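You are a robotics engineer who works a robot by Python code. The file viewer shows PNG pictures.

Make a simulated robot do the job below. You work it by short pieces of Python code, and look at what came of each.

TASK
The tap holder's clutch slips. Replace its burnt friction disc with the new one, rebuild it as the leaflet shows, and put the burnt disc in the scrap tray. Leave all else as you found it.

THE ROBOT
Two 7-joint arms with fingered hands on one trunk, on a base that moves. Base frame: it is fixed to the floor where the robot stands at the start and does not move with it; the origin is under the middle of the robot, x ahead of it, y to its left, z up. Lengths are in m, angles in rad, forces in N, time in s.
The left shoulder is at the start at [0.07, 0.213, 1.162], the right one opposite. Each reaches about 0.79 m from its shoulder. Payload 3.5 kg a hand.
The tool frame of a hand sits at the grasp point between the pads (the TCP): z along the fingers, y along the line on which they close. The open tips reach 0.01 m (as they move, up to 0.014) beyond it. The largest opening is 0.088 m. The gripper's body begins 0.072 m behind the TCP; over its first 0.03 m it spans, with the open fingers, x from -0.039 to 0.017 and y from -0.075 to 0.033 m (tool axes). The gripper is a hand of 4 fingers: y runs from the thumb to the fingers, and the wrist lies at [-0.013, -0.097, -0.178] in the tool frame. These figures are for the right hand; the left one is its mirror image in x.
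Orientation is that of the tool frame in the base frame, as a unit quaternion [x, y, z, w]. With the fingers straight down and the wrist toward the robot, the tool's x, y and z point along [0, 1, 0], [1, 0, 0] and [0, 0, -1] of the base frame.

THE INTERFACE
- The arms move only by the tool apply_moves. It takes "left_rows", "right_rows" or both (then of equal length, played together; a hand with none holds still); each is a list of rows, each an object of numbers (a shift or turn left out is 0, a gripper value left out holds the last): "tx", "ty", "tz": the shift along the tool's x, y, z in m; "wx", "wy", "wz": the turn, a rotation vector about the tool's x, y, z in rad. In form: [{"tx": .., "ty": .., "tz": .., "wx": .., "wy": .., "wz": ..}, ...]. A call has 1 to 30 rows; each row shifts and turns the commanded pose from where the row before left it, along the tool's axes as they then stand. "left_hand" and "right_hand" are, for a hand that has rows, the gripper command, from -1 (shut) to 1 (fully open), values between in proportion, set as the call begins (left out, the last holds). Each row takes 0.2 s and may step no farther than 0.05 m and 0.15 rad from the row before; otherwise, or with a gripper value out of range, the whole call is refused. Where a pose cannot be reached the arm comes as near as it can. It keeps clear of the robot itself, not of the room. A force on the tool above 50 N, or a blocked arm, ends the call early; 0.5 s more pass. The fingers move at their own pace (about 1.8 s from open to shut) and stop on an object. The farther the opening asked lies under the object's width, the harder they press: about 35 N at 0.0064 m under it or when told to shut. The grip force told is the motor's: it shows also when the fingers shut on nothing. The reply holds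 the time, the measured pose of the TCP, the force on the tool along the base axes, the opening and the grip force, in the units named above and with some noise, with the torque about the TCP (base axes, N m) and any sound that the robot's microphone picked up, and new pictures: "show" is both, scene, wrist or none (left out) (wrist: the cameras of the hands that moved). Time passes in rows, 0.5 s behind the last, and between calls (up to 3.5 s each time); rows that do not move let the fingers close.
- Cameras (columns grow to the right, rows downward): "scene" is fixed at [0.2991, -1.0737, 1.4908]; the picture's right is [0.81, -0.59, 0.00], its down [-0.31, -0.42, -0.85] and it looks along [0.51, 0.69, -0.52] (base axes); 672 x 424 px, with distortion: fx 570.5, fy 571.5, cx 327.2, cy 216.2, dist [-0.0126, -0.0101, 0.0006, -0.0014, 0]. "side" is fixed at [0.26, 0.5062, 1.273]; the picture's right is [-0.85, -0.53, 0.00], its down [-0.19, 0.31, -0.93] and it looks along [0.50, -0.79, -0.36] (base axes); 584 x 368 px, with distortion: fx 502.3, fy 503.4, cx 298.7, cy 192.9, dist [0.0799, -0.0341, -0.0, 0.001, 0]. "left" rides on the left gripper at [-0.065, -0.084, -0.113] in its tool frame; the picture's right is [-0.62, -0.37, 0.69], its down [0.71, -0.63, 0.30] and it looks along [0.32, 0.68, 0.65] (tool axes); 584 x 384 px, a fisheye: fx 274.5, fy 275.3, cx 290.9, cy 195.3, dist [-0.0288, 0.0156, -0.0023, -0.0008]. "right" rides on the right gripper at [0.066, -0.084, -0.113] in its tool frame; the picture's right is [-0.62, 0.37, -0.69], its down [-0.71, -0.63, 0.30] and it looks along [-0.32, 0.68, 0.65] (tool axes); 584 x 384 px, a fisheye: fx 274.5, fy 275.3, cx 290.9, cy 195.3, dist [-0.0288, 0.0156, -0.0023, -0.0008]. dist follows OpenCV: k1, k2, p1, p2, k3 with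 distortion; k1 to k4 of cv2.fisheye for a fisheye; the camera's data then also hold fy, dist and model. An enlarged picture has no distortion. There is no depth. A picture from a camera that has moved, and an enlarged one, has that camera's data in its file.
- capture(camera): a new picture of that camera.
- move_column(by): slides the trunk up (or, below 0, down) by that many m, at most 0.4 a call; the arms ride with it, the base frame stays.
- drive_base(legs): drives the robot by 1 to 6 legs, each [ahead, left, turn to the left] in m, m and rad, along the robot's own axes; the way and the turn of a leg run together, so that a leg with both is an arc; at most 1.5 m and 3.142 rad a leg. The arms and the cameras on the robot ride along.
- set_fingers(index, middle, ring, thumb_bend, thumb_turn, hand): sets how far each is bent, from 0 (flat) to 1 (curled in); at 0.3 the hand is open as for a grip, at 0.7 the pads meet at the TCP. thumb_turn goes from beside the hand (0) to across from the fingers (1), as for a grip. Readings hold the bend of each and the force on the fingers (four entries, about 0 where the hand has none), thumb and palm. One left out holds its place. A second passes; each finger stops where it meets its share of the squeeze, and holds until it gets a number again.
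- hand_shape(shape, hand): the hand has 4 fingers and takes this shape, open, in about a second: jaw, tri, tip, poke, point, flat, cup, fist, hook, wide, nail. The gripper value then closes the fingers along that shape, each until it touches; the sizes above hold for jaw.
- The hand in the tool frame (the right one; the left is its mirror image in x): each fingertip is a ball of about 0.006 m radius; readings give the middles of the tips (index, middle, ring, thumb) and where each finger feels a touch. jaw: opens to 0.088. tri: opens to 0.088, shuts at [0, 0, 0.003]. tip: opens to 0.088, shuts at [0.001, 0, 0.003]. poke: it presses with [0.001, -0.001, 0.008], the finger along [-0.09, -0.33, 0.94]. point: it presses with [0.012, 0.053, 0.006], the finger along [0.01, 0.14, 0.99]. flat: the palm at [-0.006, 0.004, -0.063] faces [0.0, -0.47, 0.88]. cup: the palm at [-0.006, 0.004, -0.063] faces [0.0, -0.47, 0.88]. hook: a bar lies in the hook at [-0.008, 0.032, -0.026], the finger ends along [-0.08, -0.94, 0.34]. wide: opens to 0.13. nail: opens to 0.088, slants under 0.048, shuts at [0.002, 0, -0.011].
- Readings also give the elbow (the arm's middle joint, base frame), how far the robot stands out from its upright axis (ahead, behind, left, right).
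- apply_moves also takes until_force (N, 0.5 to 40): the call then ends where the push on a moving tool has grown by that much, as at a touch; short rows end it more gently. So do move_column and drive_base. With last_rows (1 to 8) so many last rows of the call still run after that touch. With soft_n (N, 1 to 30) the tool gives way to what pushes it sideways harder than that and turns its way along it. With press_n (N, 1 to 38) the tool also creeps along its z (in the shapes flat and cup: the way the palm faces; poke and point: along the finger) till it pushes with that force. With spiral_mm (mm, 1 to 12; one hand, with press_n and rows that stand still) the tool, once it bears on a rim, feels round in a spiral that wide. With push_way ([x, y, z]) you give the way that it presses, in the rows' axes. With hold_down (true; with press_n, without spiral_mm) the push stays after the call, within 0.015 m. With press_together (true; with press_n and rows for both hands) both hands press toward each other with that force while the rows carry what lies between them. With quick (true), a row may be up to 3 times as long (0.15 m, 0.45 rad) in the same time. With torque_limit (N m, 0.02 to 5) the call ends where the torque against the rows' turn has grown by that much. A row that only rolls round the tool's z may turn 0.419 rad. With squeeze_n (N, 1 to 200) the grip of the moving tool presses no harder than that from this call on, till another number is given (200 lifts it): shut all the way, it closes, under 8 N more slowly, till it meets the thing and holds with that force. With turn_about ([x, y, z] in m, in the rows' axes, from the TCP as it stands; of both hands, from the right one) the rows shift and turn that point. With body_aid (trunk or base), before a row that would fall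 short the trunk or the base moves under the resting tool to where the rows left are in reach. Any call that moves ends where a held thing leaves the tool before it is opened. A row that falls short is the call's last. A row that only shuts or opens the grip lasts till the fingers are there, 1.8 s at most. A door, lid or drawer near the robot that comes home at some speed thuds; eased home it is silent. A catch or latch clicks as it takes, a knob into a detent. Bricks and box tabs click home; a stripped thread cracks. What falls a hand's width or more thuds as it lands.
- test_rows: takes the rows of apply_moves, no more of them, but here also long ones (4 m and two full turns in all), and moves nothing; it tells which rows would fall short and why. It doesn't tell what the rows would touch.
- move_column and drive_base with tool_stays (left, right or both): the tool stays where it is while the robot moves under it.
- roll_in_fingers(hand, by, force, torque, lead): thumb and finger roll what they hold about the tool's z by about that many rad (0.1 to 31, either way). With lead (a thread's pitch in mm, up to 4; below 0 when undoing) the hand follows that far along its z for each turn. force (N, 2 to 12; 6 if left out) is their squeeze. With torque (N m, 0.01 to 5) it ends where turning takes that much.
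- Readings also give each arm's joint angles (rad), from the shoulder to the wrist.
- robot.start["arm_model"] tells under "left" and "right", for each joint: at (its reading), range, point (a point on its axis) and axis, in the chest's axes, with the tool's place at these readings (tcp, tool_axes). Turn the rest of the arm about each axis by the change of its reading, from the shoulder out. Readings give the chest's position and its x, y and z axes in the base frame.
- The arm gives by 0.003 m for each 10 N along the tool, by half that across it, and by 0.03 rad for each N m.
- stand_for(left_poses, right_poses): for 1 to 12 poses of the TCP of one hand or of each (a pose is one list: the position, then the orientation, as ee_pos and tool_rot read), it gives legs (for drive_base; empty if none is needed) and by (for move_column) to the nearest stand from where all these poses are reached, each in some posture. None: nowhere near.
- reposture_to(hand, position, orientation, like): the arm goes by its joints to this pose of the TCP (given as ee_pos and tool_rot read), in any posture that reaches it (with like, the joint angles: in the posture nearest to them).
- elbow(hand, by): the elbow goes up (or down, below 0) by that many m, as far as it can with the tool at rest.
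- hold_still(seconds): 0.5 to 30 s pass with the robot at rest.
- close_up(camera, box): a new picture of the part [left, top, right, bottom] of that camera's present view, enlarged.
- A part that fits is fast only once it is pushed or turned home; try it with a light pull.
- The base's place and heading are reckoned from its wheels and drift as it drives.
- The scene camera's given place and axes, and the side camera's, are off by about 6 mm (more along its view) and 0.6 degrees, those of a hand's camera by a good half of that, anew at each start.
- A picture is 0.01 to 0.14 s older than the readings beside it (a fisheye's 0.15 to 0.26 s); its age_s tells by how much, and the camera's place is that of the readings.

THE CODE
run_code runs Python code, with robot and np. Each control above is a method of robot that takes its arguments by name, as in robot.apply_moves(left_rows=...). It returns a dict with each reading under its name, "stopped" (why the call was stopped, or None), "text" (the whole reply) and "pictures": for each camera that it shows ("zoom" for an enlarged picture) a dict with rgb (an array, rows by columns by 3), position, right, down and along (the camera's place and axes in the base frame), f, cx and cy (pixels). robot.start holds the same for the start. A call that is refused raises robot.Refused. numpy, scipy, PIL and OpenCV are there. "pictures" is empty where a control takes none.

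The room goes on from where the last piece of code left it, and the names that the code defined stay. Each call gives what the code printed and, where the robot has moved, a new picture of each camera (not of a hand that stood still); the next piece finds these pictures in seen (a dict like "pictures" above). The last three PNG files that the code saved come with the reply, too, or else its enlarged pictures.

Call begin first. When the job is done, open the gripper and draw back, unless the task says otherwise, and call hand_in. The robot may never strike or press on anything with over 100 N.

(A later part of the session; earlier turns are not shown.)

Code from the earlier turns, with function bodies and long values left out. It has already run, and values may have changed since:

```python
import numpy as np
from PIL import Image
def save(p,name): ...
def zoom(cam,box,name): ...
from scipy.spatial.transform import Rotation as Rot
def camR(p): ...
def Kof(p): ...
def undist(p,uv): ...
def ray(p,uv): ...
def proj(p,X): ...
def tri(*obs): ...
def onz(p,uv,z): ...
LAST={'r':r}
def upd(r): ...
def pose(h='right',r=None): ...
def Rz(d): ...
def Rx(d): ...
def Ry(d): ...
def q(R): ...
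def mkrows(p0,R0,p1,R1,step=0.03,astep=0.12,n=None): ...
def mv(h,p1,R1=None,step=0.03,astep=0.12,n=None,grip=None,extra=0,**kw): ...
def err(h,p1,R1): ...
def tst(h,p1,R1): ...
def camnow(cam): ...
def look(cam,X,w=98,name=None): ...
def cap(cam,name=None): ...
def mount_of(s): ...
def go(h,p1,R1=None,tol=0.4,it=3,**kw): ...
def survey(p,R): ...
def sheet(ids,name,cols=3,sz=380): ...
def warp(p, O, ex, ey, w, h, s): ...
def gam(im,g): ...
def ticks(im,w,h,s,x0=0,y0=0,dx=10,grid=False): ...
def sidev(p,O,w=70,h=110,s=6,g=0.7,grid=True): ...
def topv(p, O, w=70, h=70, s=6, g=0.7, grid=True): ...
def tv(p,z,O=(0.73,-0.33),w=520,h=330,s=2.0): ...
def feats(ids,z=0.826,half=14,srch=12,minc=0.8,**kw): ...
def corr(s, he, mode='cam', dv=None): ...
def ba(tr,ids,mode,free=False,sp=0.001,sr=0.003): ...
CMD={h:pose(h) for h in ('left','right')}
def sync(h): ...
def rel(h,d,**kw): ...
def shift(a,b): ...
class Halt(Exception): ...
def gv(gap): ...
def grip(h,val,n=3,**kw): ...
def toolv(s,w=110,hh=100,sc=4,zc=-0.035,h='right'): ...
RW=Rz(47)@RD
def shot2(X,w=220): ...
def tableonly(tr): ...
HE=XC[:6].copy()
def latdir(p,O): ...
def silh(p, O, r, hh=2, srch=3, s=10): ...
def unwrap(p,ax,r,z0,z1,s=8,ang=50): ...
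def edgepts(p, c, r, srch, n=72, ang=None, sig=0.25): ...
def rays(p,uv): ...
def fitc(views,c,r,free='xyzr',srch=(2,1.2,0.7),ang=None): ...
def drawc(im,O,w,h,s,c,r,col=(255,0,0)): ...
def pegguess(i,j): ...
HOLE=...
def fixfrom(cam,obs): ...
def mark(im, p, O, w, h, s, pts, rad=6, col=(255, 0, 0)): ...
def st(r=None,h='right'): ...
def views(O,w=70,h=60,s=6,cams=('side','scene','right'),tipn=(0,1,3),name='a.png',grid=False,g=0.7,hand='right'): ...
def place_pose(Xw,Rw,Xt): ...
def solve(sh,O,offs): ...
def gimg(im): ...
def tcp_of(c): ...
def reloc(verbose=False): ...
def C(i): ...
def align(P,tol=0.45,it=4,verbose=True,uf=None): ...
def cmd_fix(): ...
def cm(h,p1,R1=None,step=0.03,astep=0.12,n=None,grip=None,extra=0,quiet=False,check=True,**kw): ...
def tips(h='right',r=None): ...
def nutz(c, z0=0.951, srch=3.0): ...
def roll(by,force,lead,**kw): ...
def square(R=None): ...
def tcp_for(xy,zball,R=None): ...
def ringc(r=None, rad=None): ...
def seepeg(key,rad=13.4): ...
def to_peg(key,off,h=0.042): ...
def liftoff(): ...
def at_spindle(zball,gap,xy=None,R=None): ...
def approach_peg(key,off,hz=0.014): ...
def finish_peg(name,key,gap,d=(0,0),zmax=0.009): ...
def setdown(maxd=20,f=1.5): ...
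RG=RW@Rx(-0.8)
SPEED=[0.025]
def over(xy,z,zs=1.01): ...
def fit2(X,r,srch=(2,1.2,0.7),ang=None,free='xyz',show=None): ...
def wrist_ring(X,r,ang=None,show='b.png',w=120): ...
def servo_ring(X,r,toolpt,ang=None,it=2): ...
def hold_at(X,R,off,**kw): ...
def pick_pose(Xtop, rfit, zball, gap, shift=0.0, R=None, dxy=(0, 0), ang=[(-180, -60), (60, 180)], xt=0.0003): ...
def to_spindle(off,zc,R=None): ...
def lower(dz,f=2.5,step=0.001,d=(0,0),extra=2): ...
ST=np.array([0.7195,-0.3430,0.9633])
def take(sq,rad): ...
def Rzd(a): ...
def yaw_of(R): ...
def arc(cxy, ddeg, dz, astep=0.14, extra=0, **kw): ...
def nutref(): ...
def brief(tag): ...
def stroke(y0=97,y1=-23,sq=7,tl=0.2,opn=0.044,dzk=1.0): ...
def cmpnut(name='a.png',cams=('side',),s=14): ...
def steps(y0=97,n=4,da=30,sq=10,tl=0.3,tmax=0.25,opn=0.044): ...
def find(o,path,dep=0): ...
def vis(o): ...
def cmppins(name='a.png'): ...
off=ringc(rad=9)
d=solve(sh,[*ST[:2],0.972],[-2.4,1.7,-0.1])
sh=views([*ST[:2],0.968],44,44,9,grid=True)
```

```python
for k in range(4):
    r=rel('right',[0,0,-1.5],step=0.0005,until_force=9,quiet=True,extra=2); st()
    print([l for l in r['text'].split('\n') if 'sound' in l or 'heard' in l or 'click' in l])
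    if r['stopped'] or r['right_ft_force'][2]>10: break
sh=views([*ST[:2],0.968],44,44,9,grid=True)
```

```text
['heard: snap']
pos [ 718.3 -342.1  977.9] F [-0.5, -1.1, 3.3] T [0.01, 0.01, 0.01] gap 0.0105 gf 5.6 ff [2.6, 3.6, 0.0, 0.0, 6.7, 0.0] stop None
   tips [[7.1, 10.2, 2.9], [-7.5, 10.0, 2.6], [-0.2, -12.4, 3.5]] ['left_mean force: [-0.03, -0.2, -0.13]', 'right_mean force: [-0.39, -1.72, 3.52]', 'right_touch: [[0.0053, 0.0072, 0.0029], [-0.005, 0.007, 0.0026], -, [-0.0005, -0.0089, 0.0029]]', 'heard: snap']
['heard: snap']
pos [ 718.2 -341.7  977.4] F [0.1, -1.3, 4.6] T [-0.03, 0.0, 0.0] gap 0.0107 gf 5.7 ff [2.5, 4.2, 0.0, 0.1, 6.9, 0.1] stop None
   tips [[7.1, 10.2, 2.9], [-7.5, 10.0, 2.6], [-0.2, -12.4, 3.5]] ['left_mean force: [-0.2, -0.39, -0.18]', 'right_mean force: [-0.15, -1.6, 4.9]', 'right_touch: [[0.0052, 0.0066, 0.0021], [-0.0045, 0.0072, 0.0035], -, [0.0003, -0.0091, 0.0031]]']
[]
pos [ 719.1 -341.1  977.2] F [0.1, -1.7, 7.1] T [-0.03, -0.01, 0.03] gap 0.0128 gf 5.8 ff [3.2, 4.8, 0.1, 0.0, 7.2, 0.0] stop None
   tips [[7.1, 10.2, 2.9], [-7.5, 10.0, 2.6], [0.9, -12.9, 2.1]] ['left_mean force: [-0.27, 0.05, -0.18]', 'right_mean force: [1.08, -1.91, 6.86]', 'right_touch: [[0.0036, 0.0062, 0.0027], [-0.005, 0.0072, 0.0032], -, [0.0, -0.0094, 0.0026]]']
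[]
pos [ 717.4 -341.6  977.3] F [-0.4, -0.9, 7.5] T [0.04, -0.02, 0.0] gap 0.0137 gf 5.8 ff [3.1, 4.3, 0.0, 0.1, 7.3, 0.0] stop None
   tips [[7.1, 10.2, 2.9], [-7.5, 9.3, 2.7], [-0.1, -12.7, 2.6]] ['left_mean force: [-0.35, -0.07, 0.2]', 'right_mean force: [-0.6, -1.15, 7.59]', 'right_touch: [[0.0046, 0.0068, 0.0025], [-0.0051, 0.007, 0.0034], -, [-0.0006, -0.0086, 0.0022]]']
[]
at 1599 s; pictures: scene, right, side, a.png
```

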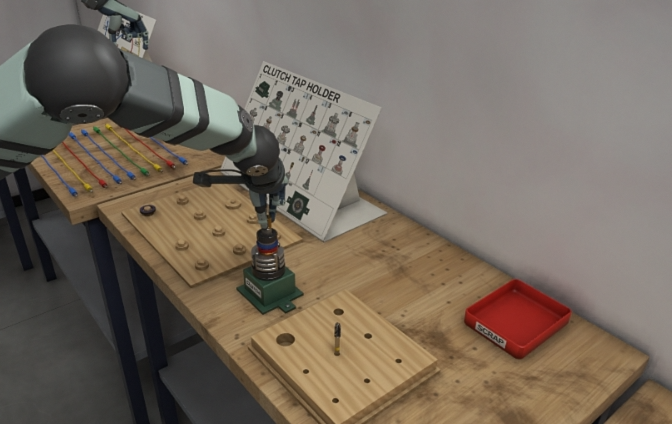

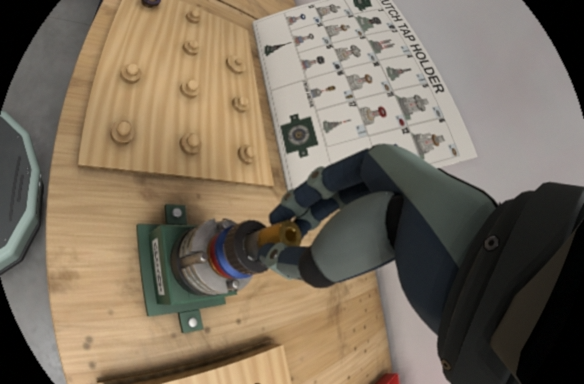

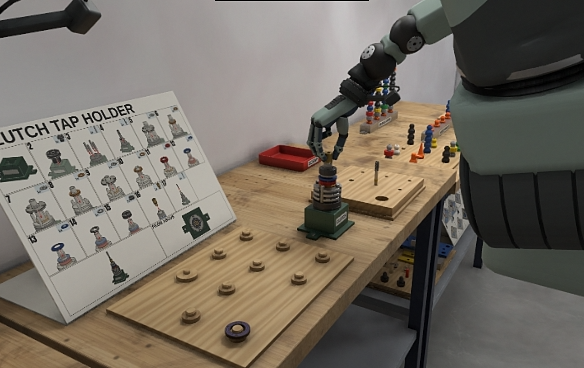

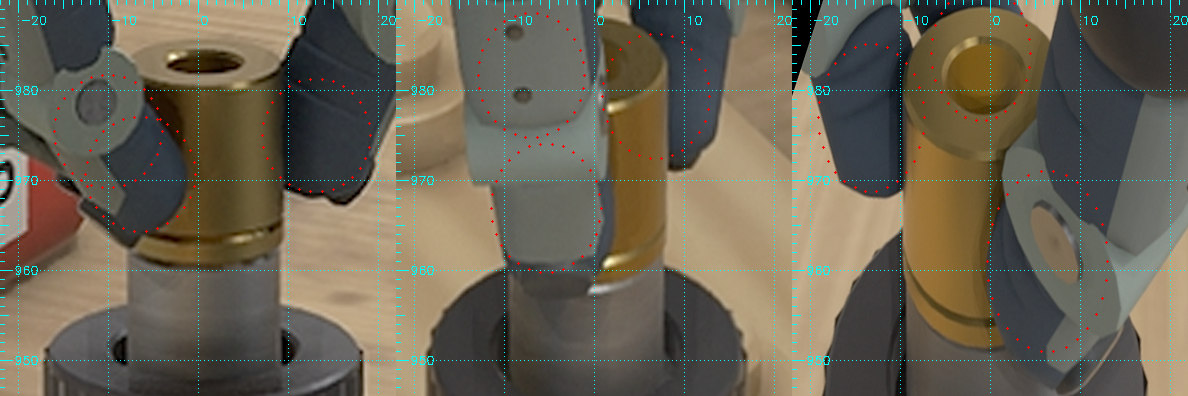

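```python
for k in range(8):
    r=rel('right',[0,0,1.2 if k>1 else 2.0],step=0.0006,extra=3); f=r['right_mean force']; print(k,(pose()[0]*1000).round(1),f)
    if f[2]<-2.0: break
rel('right',[0,0,-1.2],step=0.0006,extra=1)
grip('right',gv(0.036),n=4); st()
rel('right',[0,0,15],step=0.003,until_force=3); rel('right',[0,0,30],step=0.008,extra=3); print(cmd_fix())
shc=views([*ST[:2],0.972],44,44,9,grid=True,name='b.png')
sh=views([*HOLE['a'],0.878],40,76,7,grid=True,cams=('side','scene'))
```

```text
0 [ 718.  -341.7  977.4] [-0.2, -0.43, 4.41]
1 [ 717.8 -341.8  977.8] [0.28, -0.25, 2.19]
2 [ 718.1 -341.9  978.6] [-0.52, -0.54, 1.23]
3 [ 717.6 -342.1  979.1] [0.14, 0.11, -1.02]
4 [ 717.9 -341.4  979.7] [0.06, -0.27, -2.63]
pos [ 717.7 -341.9  980. ] F [-0.1, -0.3, 0.0] T [0.02, 0.03, -0.02] gap 0.0347 gf 0.1 ff [0.0, 0.1, 0.0, 0.0, 0.1, 0.0] stop None
   tips [[6.9, 23.8, 3.6], [-7.2, 24.2, 3.0], [-0.6, -25.1, 3.1]] ['left_mean force: [-0.02, -0.18, 0.03]', 'right_mean force: [-0.06, 0.04, -0.02]']
[ 0.7177 -0.343   1.0236]
at 1611 s; pictures: scene, right, side, b.png, a.png
```

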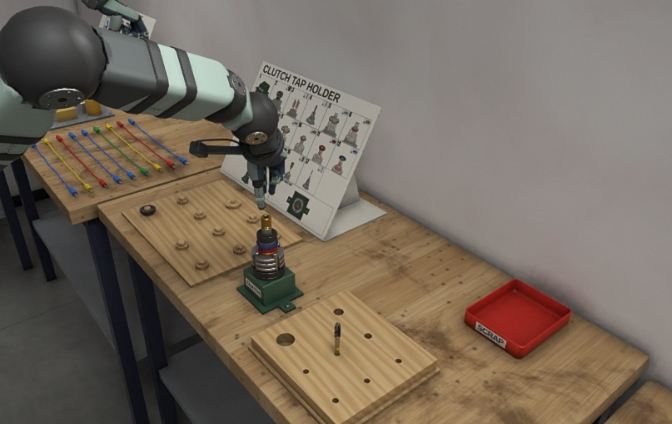

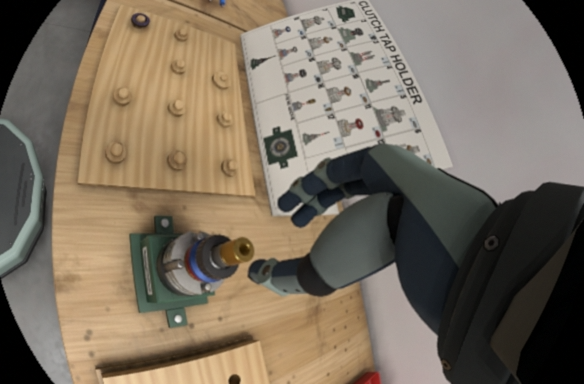

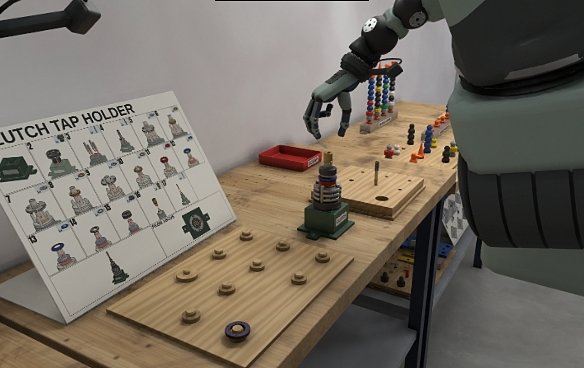

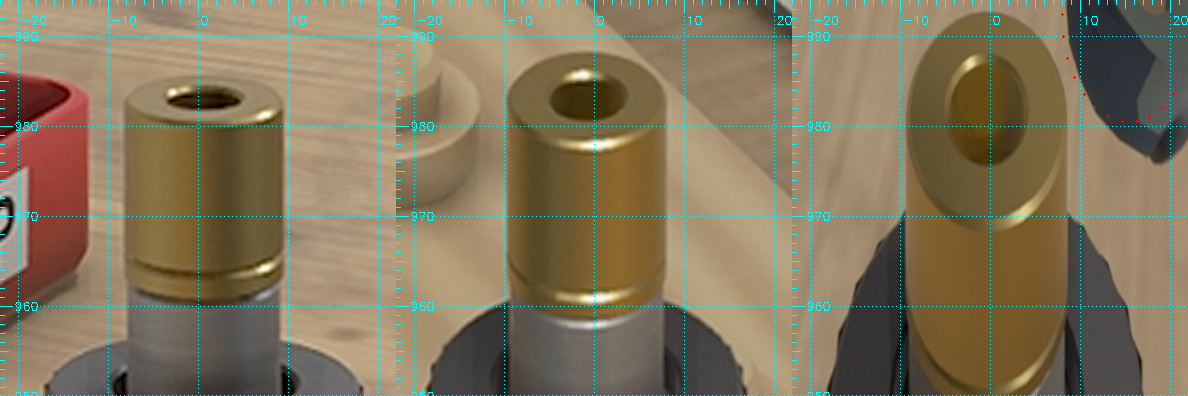

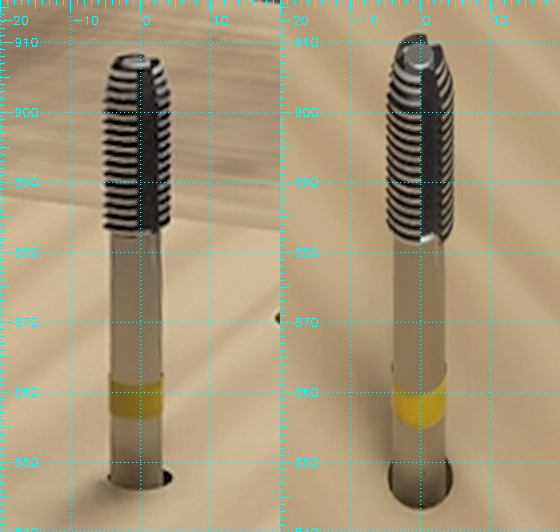

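```python
d=solve(shc,[*ST[:2],0.972],[0.6,-0.8,-0.45]); CT=np.array([*(np.array(ST[:2])+d/1000),0.983]); print(CT)
d=solve(sh,[*HOLE['a'],0.878],[-0.4,0.0]); TP=np.array([*(HOLE['a']+d/1000),0.9075]); print(TP)
rel('right',[0,0,20],step=0.01)
r=upd(robot.hand_shape(shape='tip',hand='right')); upd(robot.hold_still(seconds=1.0)); grip('right',gv(0.026),n=8); st(); print(LAST['r']['right_bend'],LAST['r']['right_shape'],LAST['r']['right_fingertips'])
SPEED[0]=0.025
P=tcp_for(TP[:2],0.920); over(P[:2],P[2],zs=1.04); CMD['right']=(CMD['right'][0],pose()[1]); cm('right',CMD['right'][0],RG,extra=3,check=False); st()
sh=views([*TP[:2],0.908],50,50,8,grid=True,tipn=(0,3))
s=look('right',TP,120); c=corr(s,HE,'cam'); p,R=tcp_of(c); print(p)
Image.fromarray(topv(c,TP,50,50,9,g=0.8,grid=True)).save('b.png')
```

```text
offset [-0.8   0.27] res [-0.02 -0.03  0.03]
[ 0.7187 -0.3427  0.983 ]
offset [0.28 0.36] res [-0.  0.]
[ 0.7062 -0.5611  0.9075]
pos [ 718.  -341.4 1044.3] F [0.3, -0.1, 0.2] T [-0.02, 0.04, 0.01] gap 0.0243 gf 0.1 ff [0.0, 0.0, 0.1, 0.0, 0.0, 0.0] stop None
   tips [[0.5, 18.4, 3.7], [-7.0, -3.3, -40.8], [-0.6, -19.4, 3.4]] ['left_mean force: [0.05, 0.07, -0.04]', 'right_mean force: [-0.1, 0.03, -0.04]']
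[0.58, 0.93, 0.95, 0.59, 1.0] tip [[0.0005, 0.0184, 0.0037], [-0.007, -0.0033, -0.0408], [-0.0213, -0.0055, -0.0462], [-0.0006, -0.0194, 0.0034]]
pos [ 706.1 -560.8  924.1] F [0.8, -0.3, -1.2] T [0.02, 0.02, 0.0] gap 0.0243 gf 0.0 ff [0.0, 0.0, 0.0, 0.1, 0.1, 0.1] stop None
   tips [[0.5, 18.4, 3.7], [-7.0, -3.3, -40.8], [-0.6, -19.4, 3.4]] ['left_mean force: [0.41, -0.28, -0.08]', 'right_mean force: [-0.1, 0.2, -0.05]']
[ 0.7066 -0.5609  0.9229]
at 1623 s; pictures: scene, right, side, a.png, b.png
```

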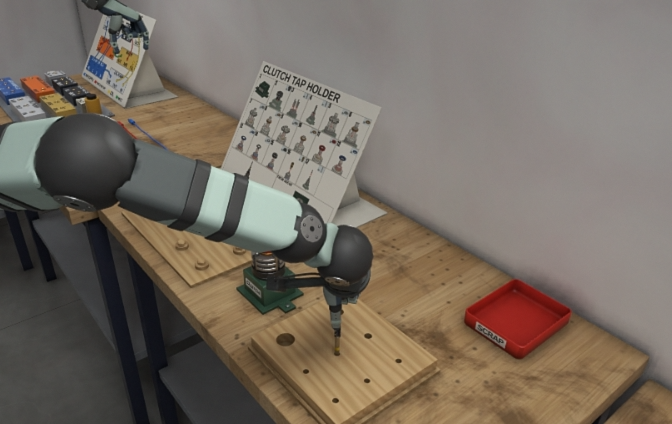

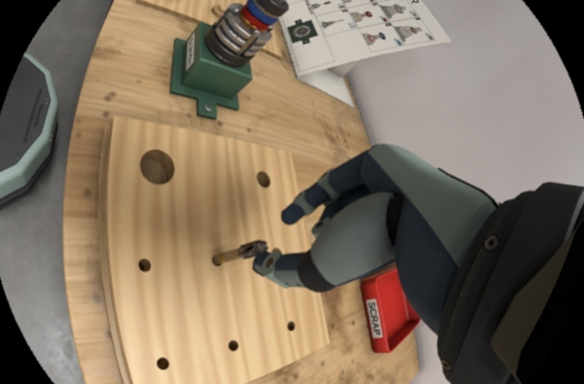

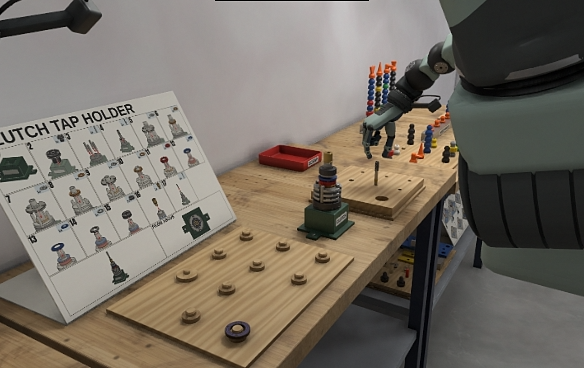

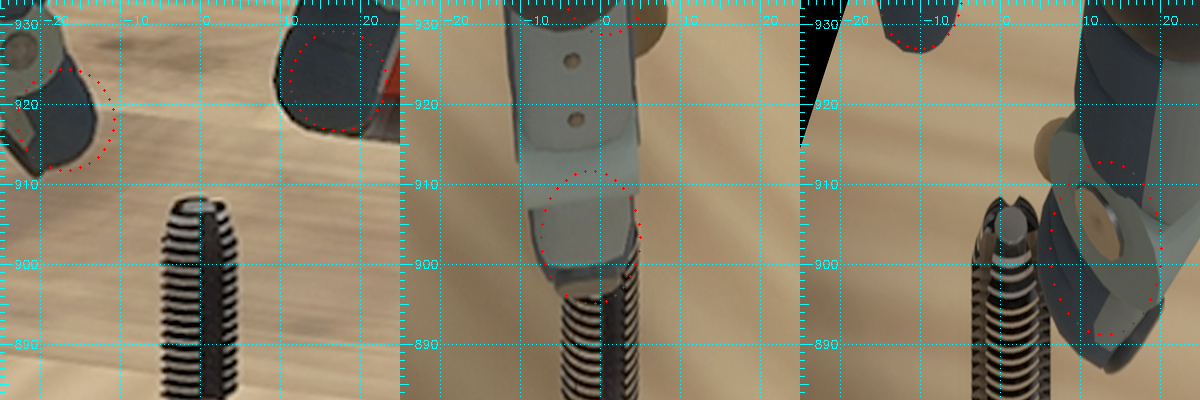

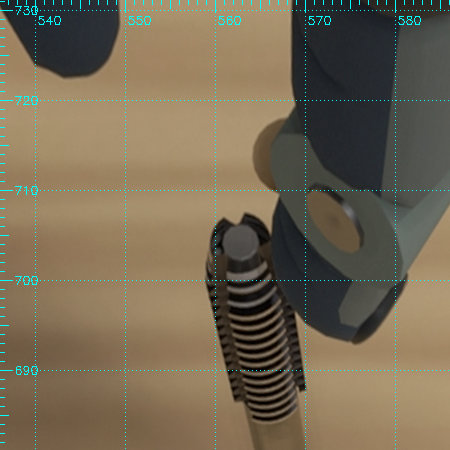

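```python
rel('right',[-2.0,-1.3,0],n=1,extra=1)
rel('right',[0,0,-26],step=0.003,until_force=2,extra=3); st()
sh=views([*TP[:2],0.896],50,50,8,grid=True,tipn=(0,3))
s=look('right',TP,120); c=corr(s,HE,'cam'); p,R=tcp_of(c); print(p)
Image.fromarray(topv(c,TP,50,50,9,g=0.8,grid=True)).save('b.png')
```

```text
pos [ 704.4 -560.2  897.8] F [0.0, -0.1, -1.0] T [0.0, 0.0, 0.01] gap 0.0243 gf 0.0 ff [0.1, 0.1, 0.0, 0.1, 0.0, 0.0] stop None
   tips [[0.5, 18.4, 3.7], [-7.0, -3.3, -40.8], [-0.6, -19.4, 3.4]] ['left_mean force: [0.6, -0.16, 0.24]', 'right_mean force: [-0.2, 0.0, 0.21]']
[ 0.7039 -0.5629  0.8959]
at 1626 s; pictures: scene, right, side, a.png, b.png
```

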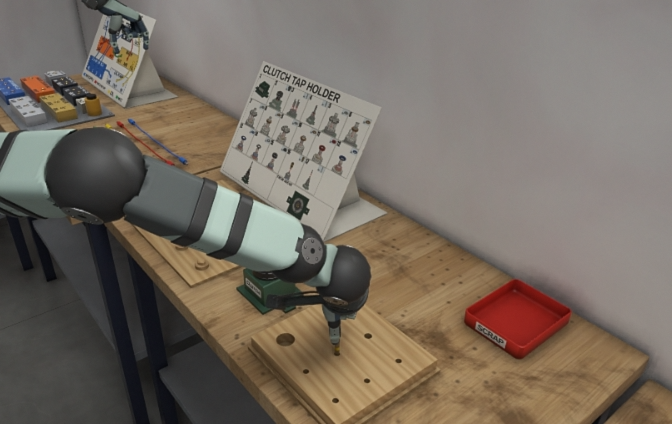

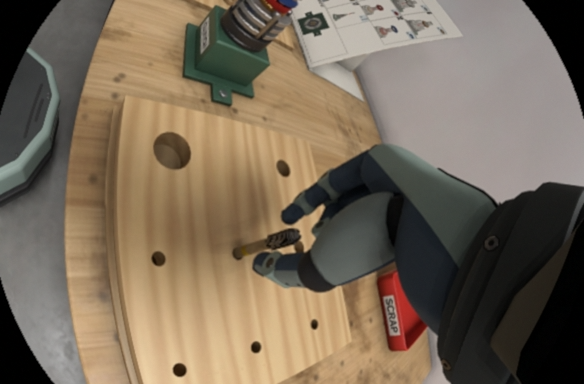

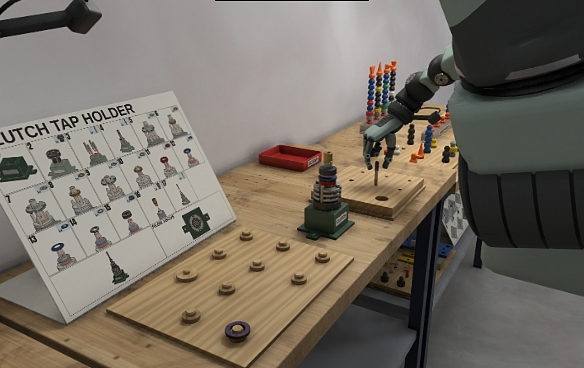

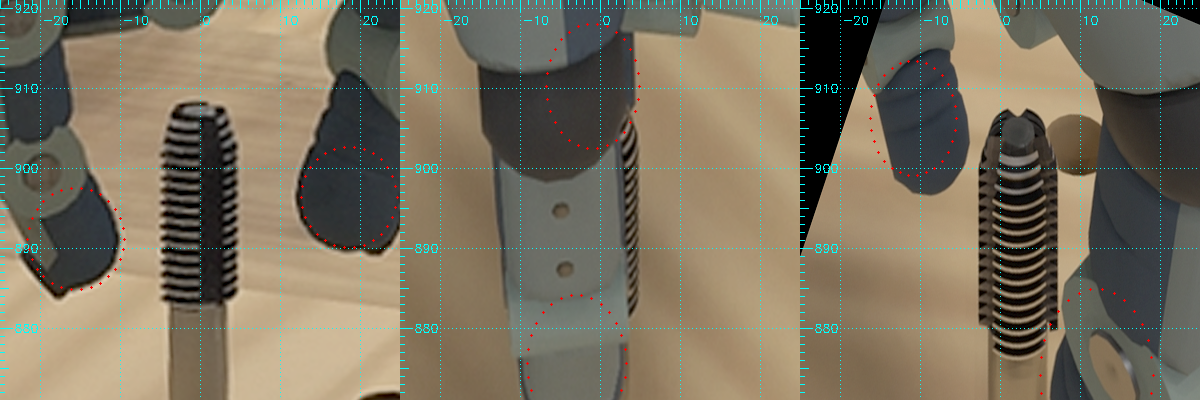

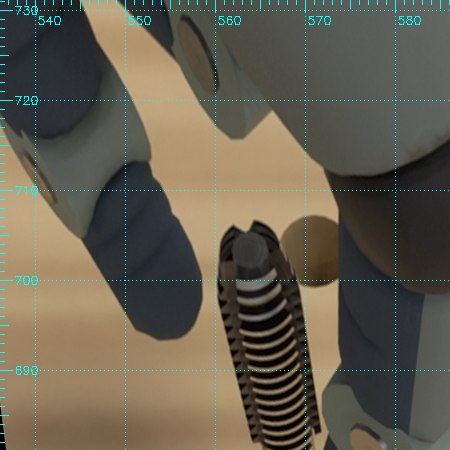

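```python
rel('right',[1.1,-0.45,0],n=1,extra=3)
r=grip('right',-1,n=8,squeeze_n=10); st()
sh=views([*TP[:2],0.880],44,80,6,grid=True,tipn=(0,3),name='b.png')
r=rel('right',[0,0,28],step=0.002,until_force=3,extra=3); st()
sh=views([*TP[:2],0.895],44,96,6,grid=True,tipn=(0,3))
```

```text
pos [ 705.4 -562.4  898.2] F [-0.1, 0.1, 0.8] T [0.02, 0.0, 0.01] gap 0.0041 gf 4.2 ff [4.1, 0.0, 0.0, 0.0, 4.3, 0.0] stop None
   tips [[0.8, 8.1, 3.2], [-7.8, -2.6, -47.5], [-0.5, -8.3, 1.2]] ['left_mean force: [0.14, 0.23, -0.08]', 'right_mean force: [0.08, 0.1, 0.27]', 'right_touch: [[-0.0008, 0.0047, 0.0033], -, -, [-0.0011, -0.0036, 0.0029]]']
pos [ 704.7 -561.9  926. ] F [0.0, -0.6, 0.0] T [-0.02, 0.0, 0.02] gap 0.0041 gf 4.6 ff [4.1, 0.0, 0.1, 0.0, 4.2, 0.1] stop None
   tips [[0.8, 8.1, 3.2], [-7.8, -2.6, -47.5], [0.9, -8.0, 3.5]] ['left_mean force: [0.14, 0.31, -0.14]', 'right_mean force: [-0.05, 0.18, -0.18]', 'right_touch: [[-0.001, 0.0044, 0.0028], -, -, [0.0004, -0.0041, 0.0023]]']
at 1633 s; pictures: scene, right, side, b.png, a.png
```

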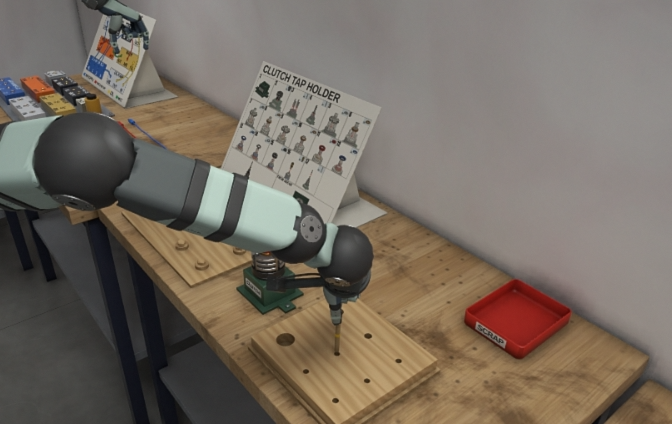

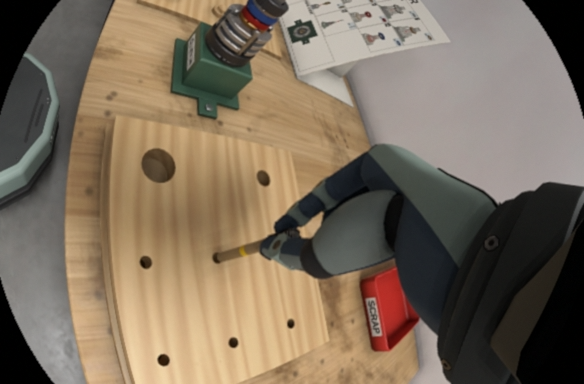

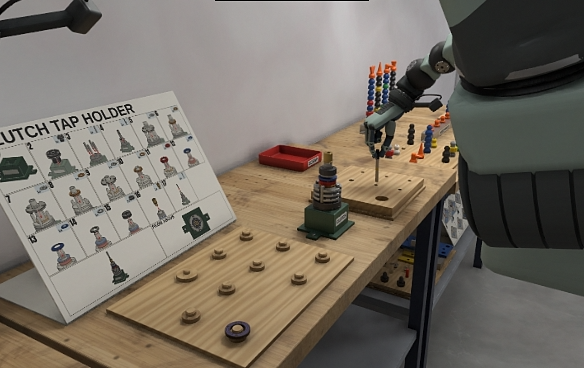

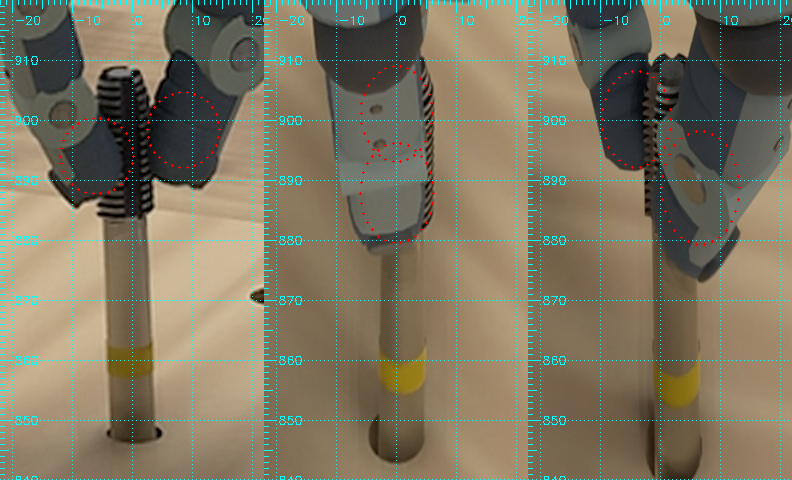

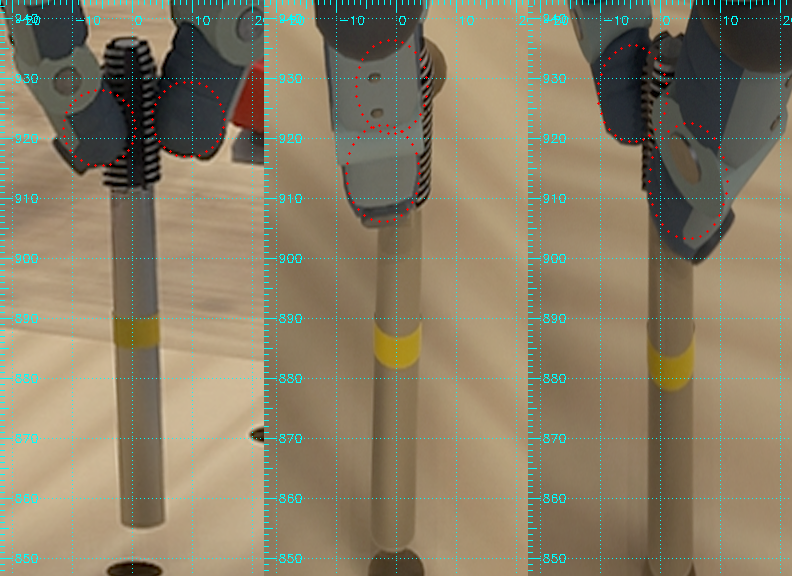

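```python
Rt=RW@Rot.from_euler('x',-2.8,degrees=True).as_matrix()
SPEED[0]=0.016
over(CT[:2],1.075,zs=1.075)
square(Rt); align([CT[0],CT[1],1.075],tol=0.8)
rel('right',[0,0,-13],step=0.004,extra=3); reloc(True); st()
sh=views([*CT[:2],1.020],40,100,7,grid=True,tipn=(0,3))
```

```text
aligned [ 718.2 -342.8 1074.6] err [0.5 0.1 0.4] n 100 it 1
reloc n 123 inl 91 p [ 718.1 -342.9 1062.1] reading [ 716.6 -340.8 1061.7] rot vs cmd [ 0.08  0.3  -0.13]
pos [ 716.6 -340.8 1061.7] F [0.0, -0.3, 0.2] T [-0.03, 0.04, 0.0] gap 0.004 gf 4.4 ff [3.9, 0.1, 0.1, 0.0, 4.2, 0.1] stop None
   tips [[0.8, 8.1, 3.2], [-7.8, -2.6, -47.5], [0.1, -7.7, 3.2]] ['left_mean force: [0.37, 0.05, 0.12]', 'right_mean force: [0.22, 0.35, 0.03]', 'right_touch: [[-0.0004, 0.0048, 0.0032], -, -, [-0.0008, -0.0041, 0.0034]]']
at 1645 s; pictures: scene, right, side, a.png
```

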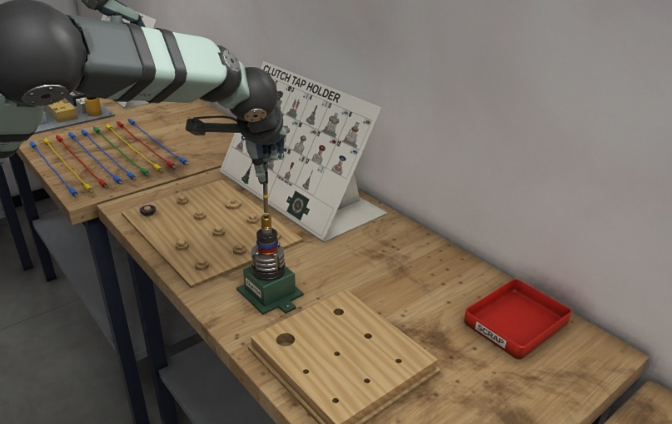

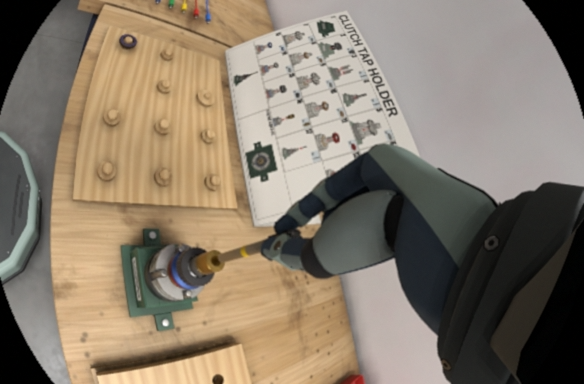

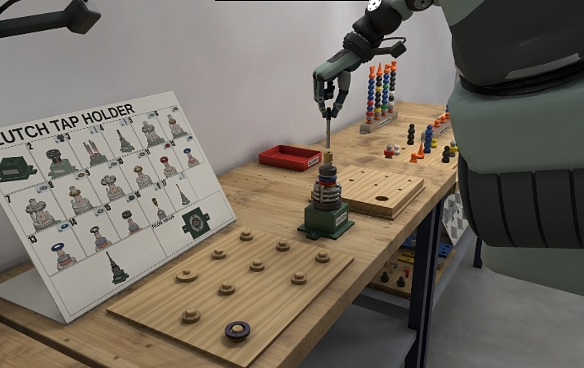

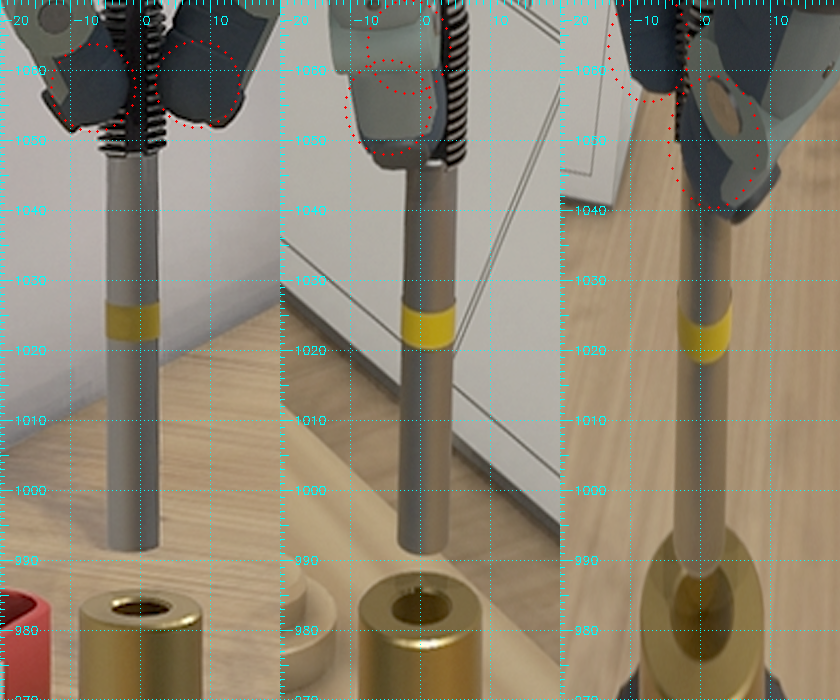

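```python
d=solve(sh,[*CT[:2],1.020],[-1.05,0.3,-0.5])
p0,R0=CMD['right']; E=np.array([0,0,0.070]); R1=R0@Rot.from_euler('y',-1.1,degrees=True).as_matrix()
p1=p0+R0@E-R1@E+[-d[0]/1000,-d[1]/1000,-0.006]
cm('right',p1,R1,n=3,extra=3); reloc(True)
sh=views([*CT[:2],0.992],30,36,14,grid=True,tipn=(0,3))
```

```text
offset [0.78 0.72] res [ 0.02  0.02 -0.02]
reloc n 133 inl 106 p [ 715.8 -342.2 1055.3] reading [ 716.3 -341.4 1055.3] rot vs cmd [-0.04  0.03 -0.06]
at 1646 s; pictures: scene, right, side, a.png
```

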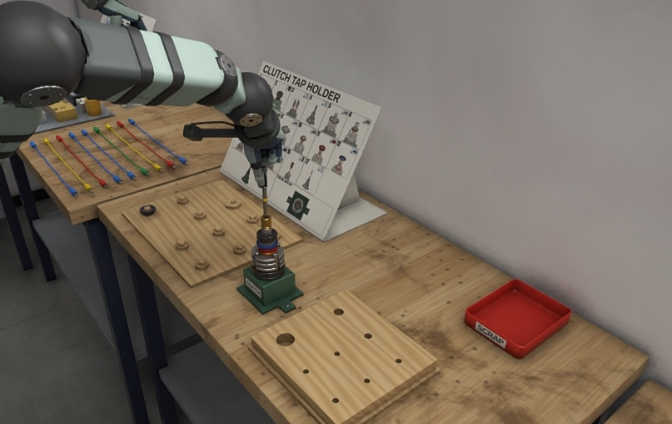

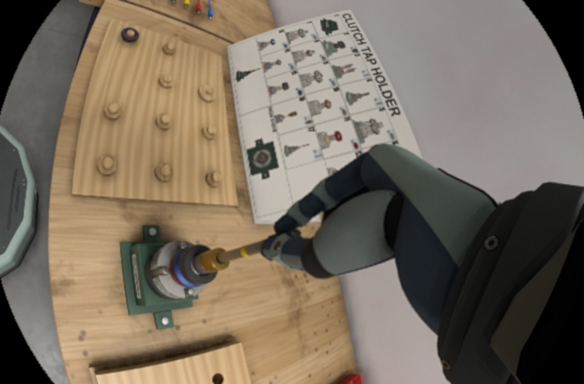

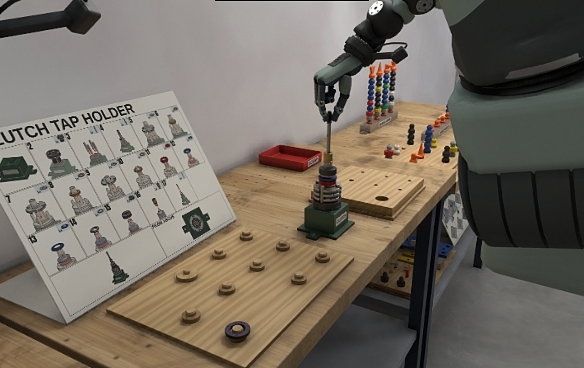

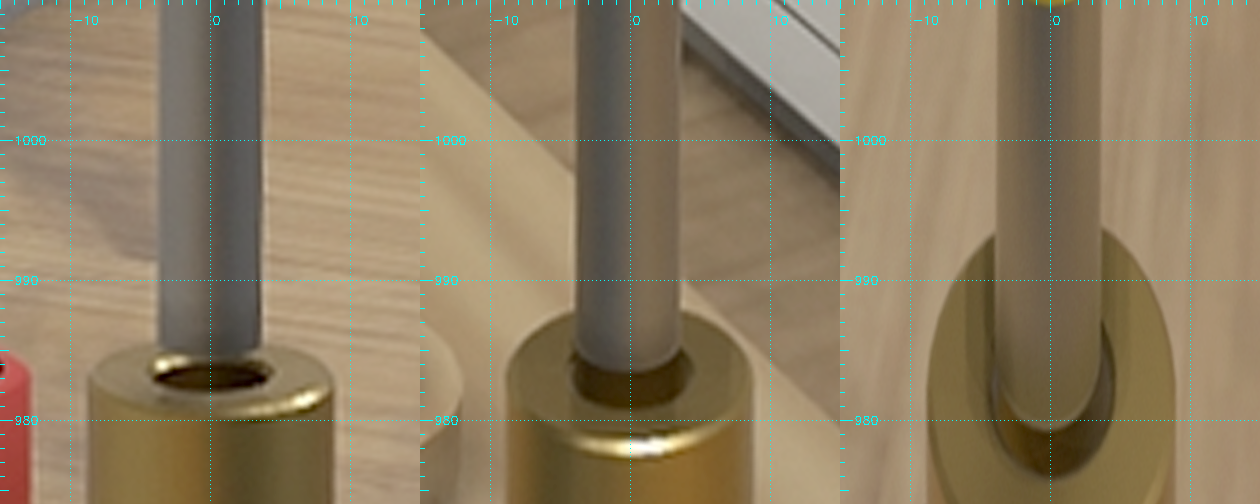

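```python
r,p=lower(7,f=1.8,step=0.0005,d=(0,-0.15)); st()
sh=views([*CT[:2],1.010],40,80,7,grid=True,tipn=(0,3))
```

```text
lower 7 -> [ 717.  -342.2 1049.1] F [-0.14, -0.03, 0.35] stop None touch [[-0.0005, 0.006, 0.0034], None, None, [0.0003, -0.0048, 0.0036]]
pos [ 717.2 -342.5 1050.4] F [0.7, 0.2, 0.7] T [0.01, -0.01, -0.04] gap 0.004 gf 4.6 ff [4.1, 0.0, 0.1, 0.0, 4.1, 0.0] stop None
   tips [[0.8, 8.1, 3.2], [-7.8, -2.6, -47.5], [1.5, -8.4, 2.4]] ['left_mean force: [-0.05, 0.23, 0.32]', 'right_mean force: [-0.14, -0.03, 0.35]', 'right_touch: [[-0.0005, 0.006, 0.0034], -, -, [0.0003, -0.0048, 0.0036]]']
at 1650 s; pictures: scene, right, side, a.png
```

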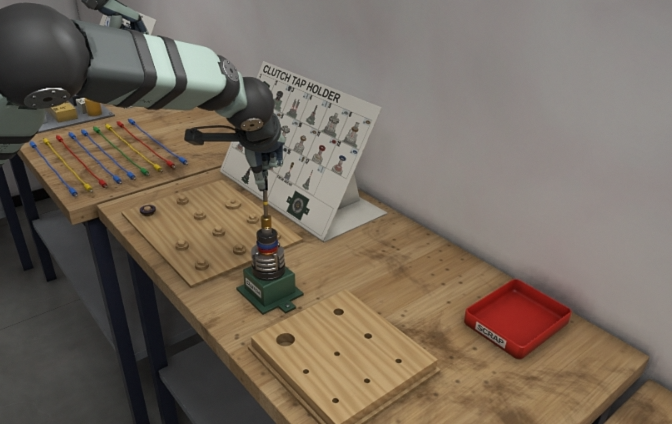

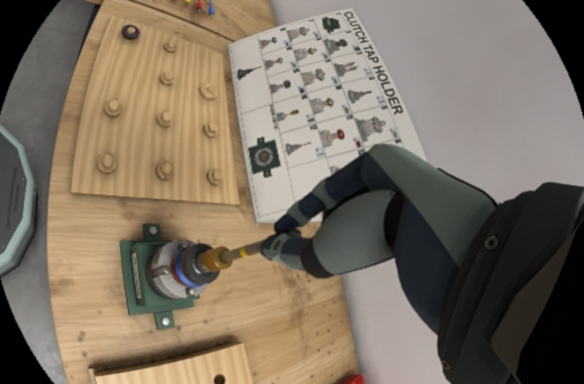

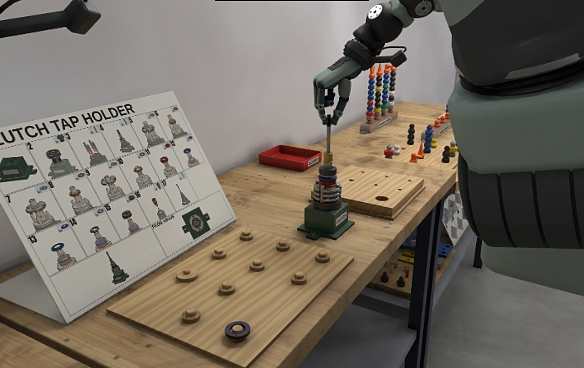

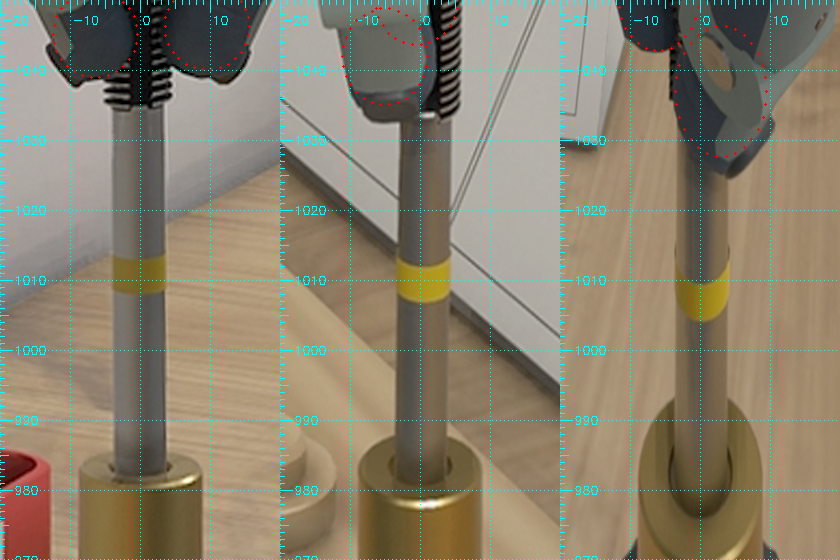

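```python
r,p=lower(15,f=2.5,step=0.0006,d=(-0.6,0.1)); st()
sh=views([*CT[:2],1.010],40,80,7,grid=True,tipn=(0,3))
```

```text
lower 15 -> [ 716.9 -341.9 1043.7] F [0.13, 0.14, 0.09] stop force touch None
pos [ 716.6 -340.5 1043.6] F [-0.6, 0.2, -0.2] T [-0.03, 0.02, 0.0] gap 0.0001 gf 4.3 ff [0.1, 0.0, 0.1, 0.1, 0.1, 0.1] stop force
   tips [[1.8, 3.8, 3.8], [-7.3, -2.8, -42.7], [-0.9, -5.8, 2.8]] ['left_mean force: [0.06, -0.12, -0.27]', 'right_mean force: [0.13, 0.14, 0.09]']
at 1653 s; pictures: scene, right, side, a.png
```

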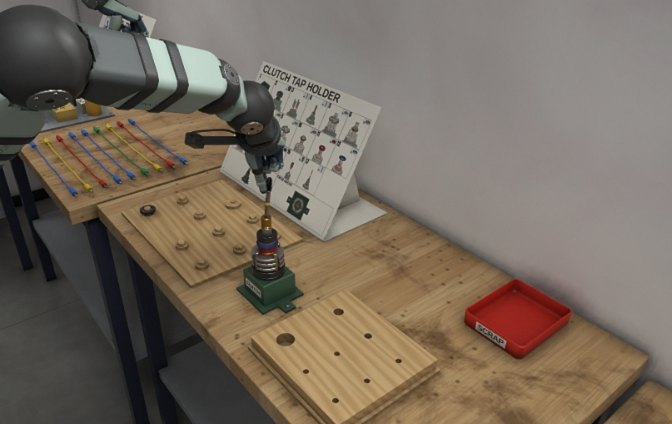

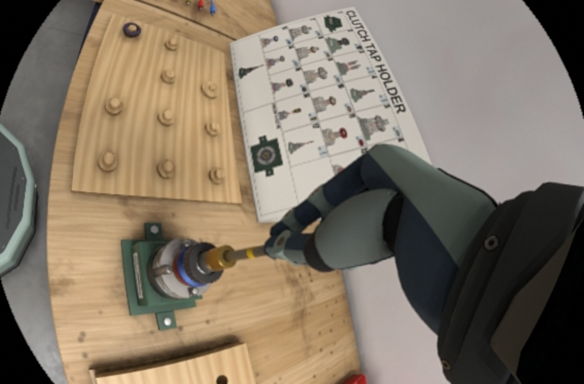

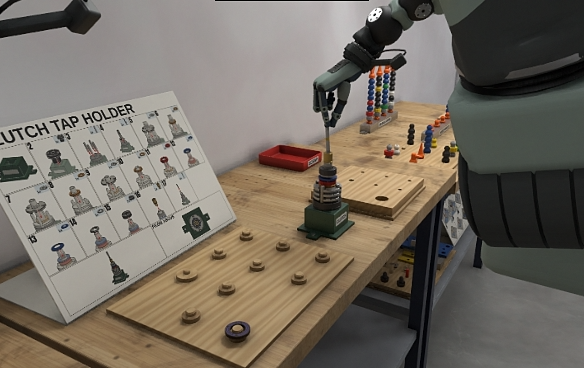

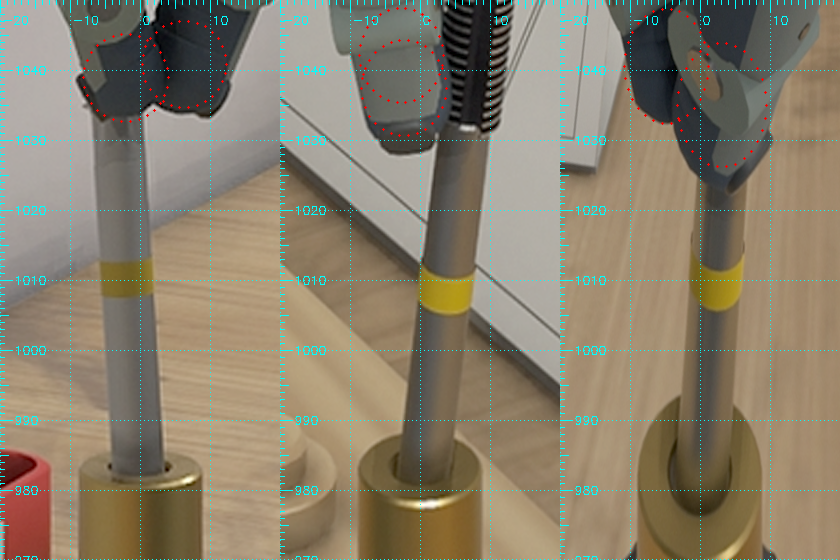

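```python
sh=views([*CT[:2],1.020],56,104,6,grid=True,tipn=(0,1,3))
sh2=views([*CT[:2],0.985],26,26,16,grid=True,tipn=(0,3),name='b.png')
```

```text
at 1653 s; pictures: a.png, b.png
```

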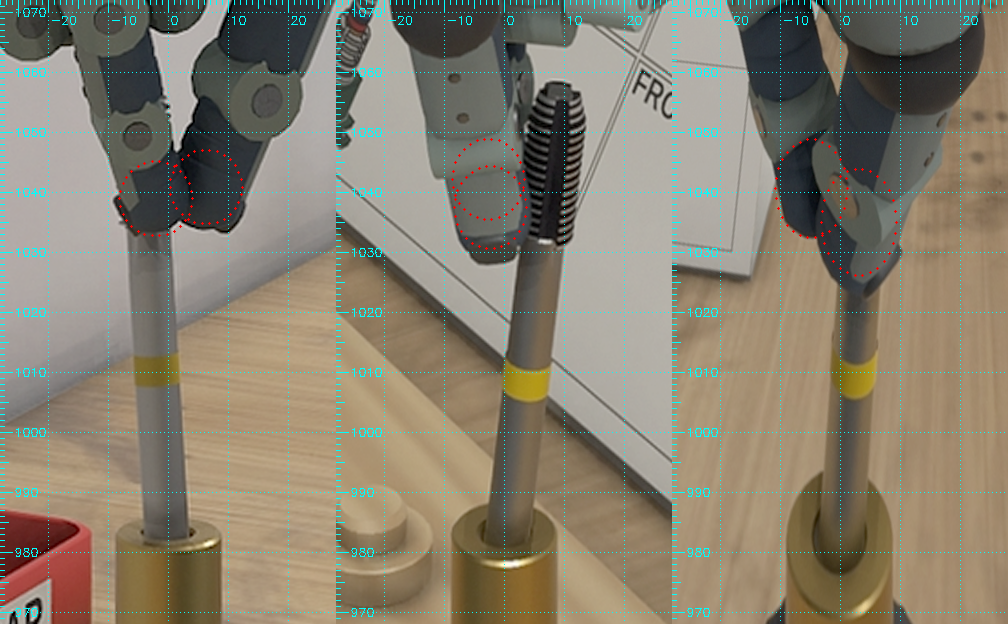

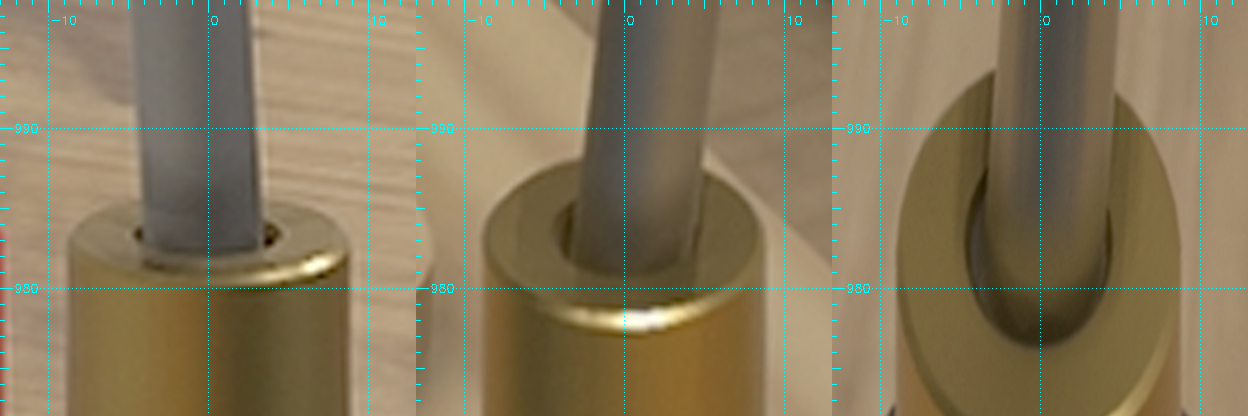

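```python
tx=RW[:,0]
rel('right',tx*1.5+[0,0,1],n=2); rel('right',[0,0,45],step=0.004,extra=1)
r=upd(robot.hand_shape(shape='tri',hand='right')); upd(robot.hold_still(seconds=1.0)); grip('right',gv(0.030),n=8); square(RG); st(); print(LAST['r']['right_bend'],LAST['r']['right_shape']); print(cmd_fix())
sh=views([*CT[:2],1.030],56,104,6,grid=True,tipn=(0,1,3))
```

```text
pos [ 716.3 -340.1 1091.4] F [-0.5, -0.3, 0.7] T [0.02, -0.01, -0.02] gap 0.0307 gf 0.2 ff [0.0, 0.0, 0.0, 0.1, 0.0, 0.0] stop None
   tips [[7.4, 21.5, 3.1], [-7.3, 21.2, 3.6], [1.5, -22.2, 3.2]] ['left_mean force: [-0.2, -0.19, -0.14]', 'right_mean force: [-0.09, -0.13, 0.17]']
[0.57, 0.57, 0.95, 0.56, 1.0] tri
[ 0.7166 -0.3411  1.0889]
at 1663 s; pictures: scene, right, side, a.png
```

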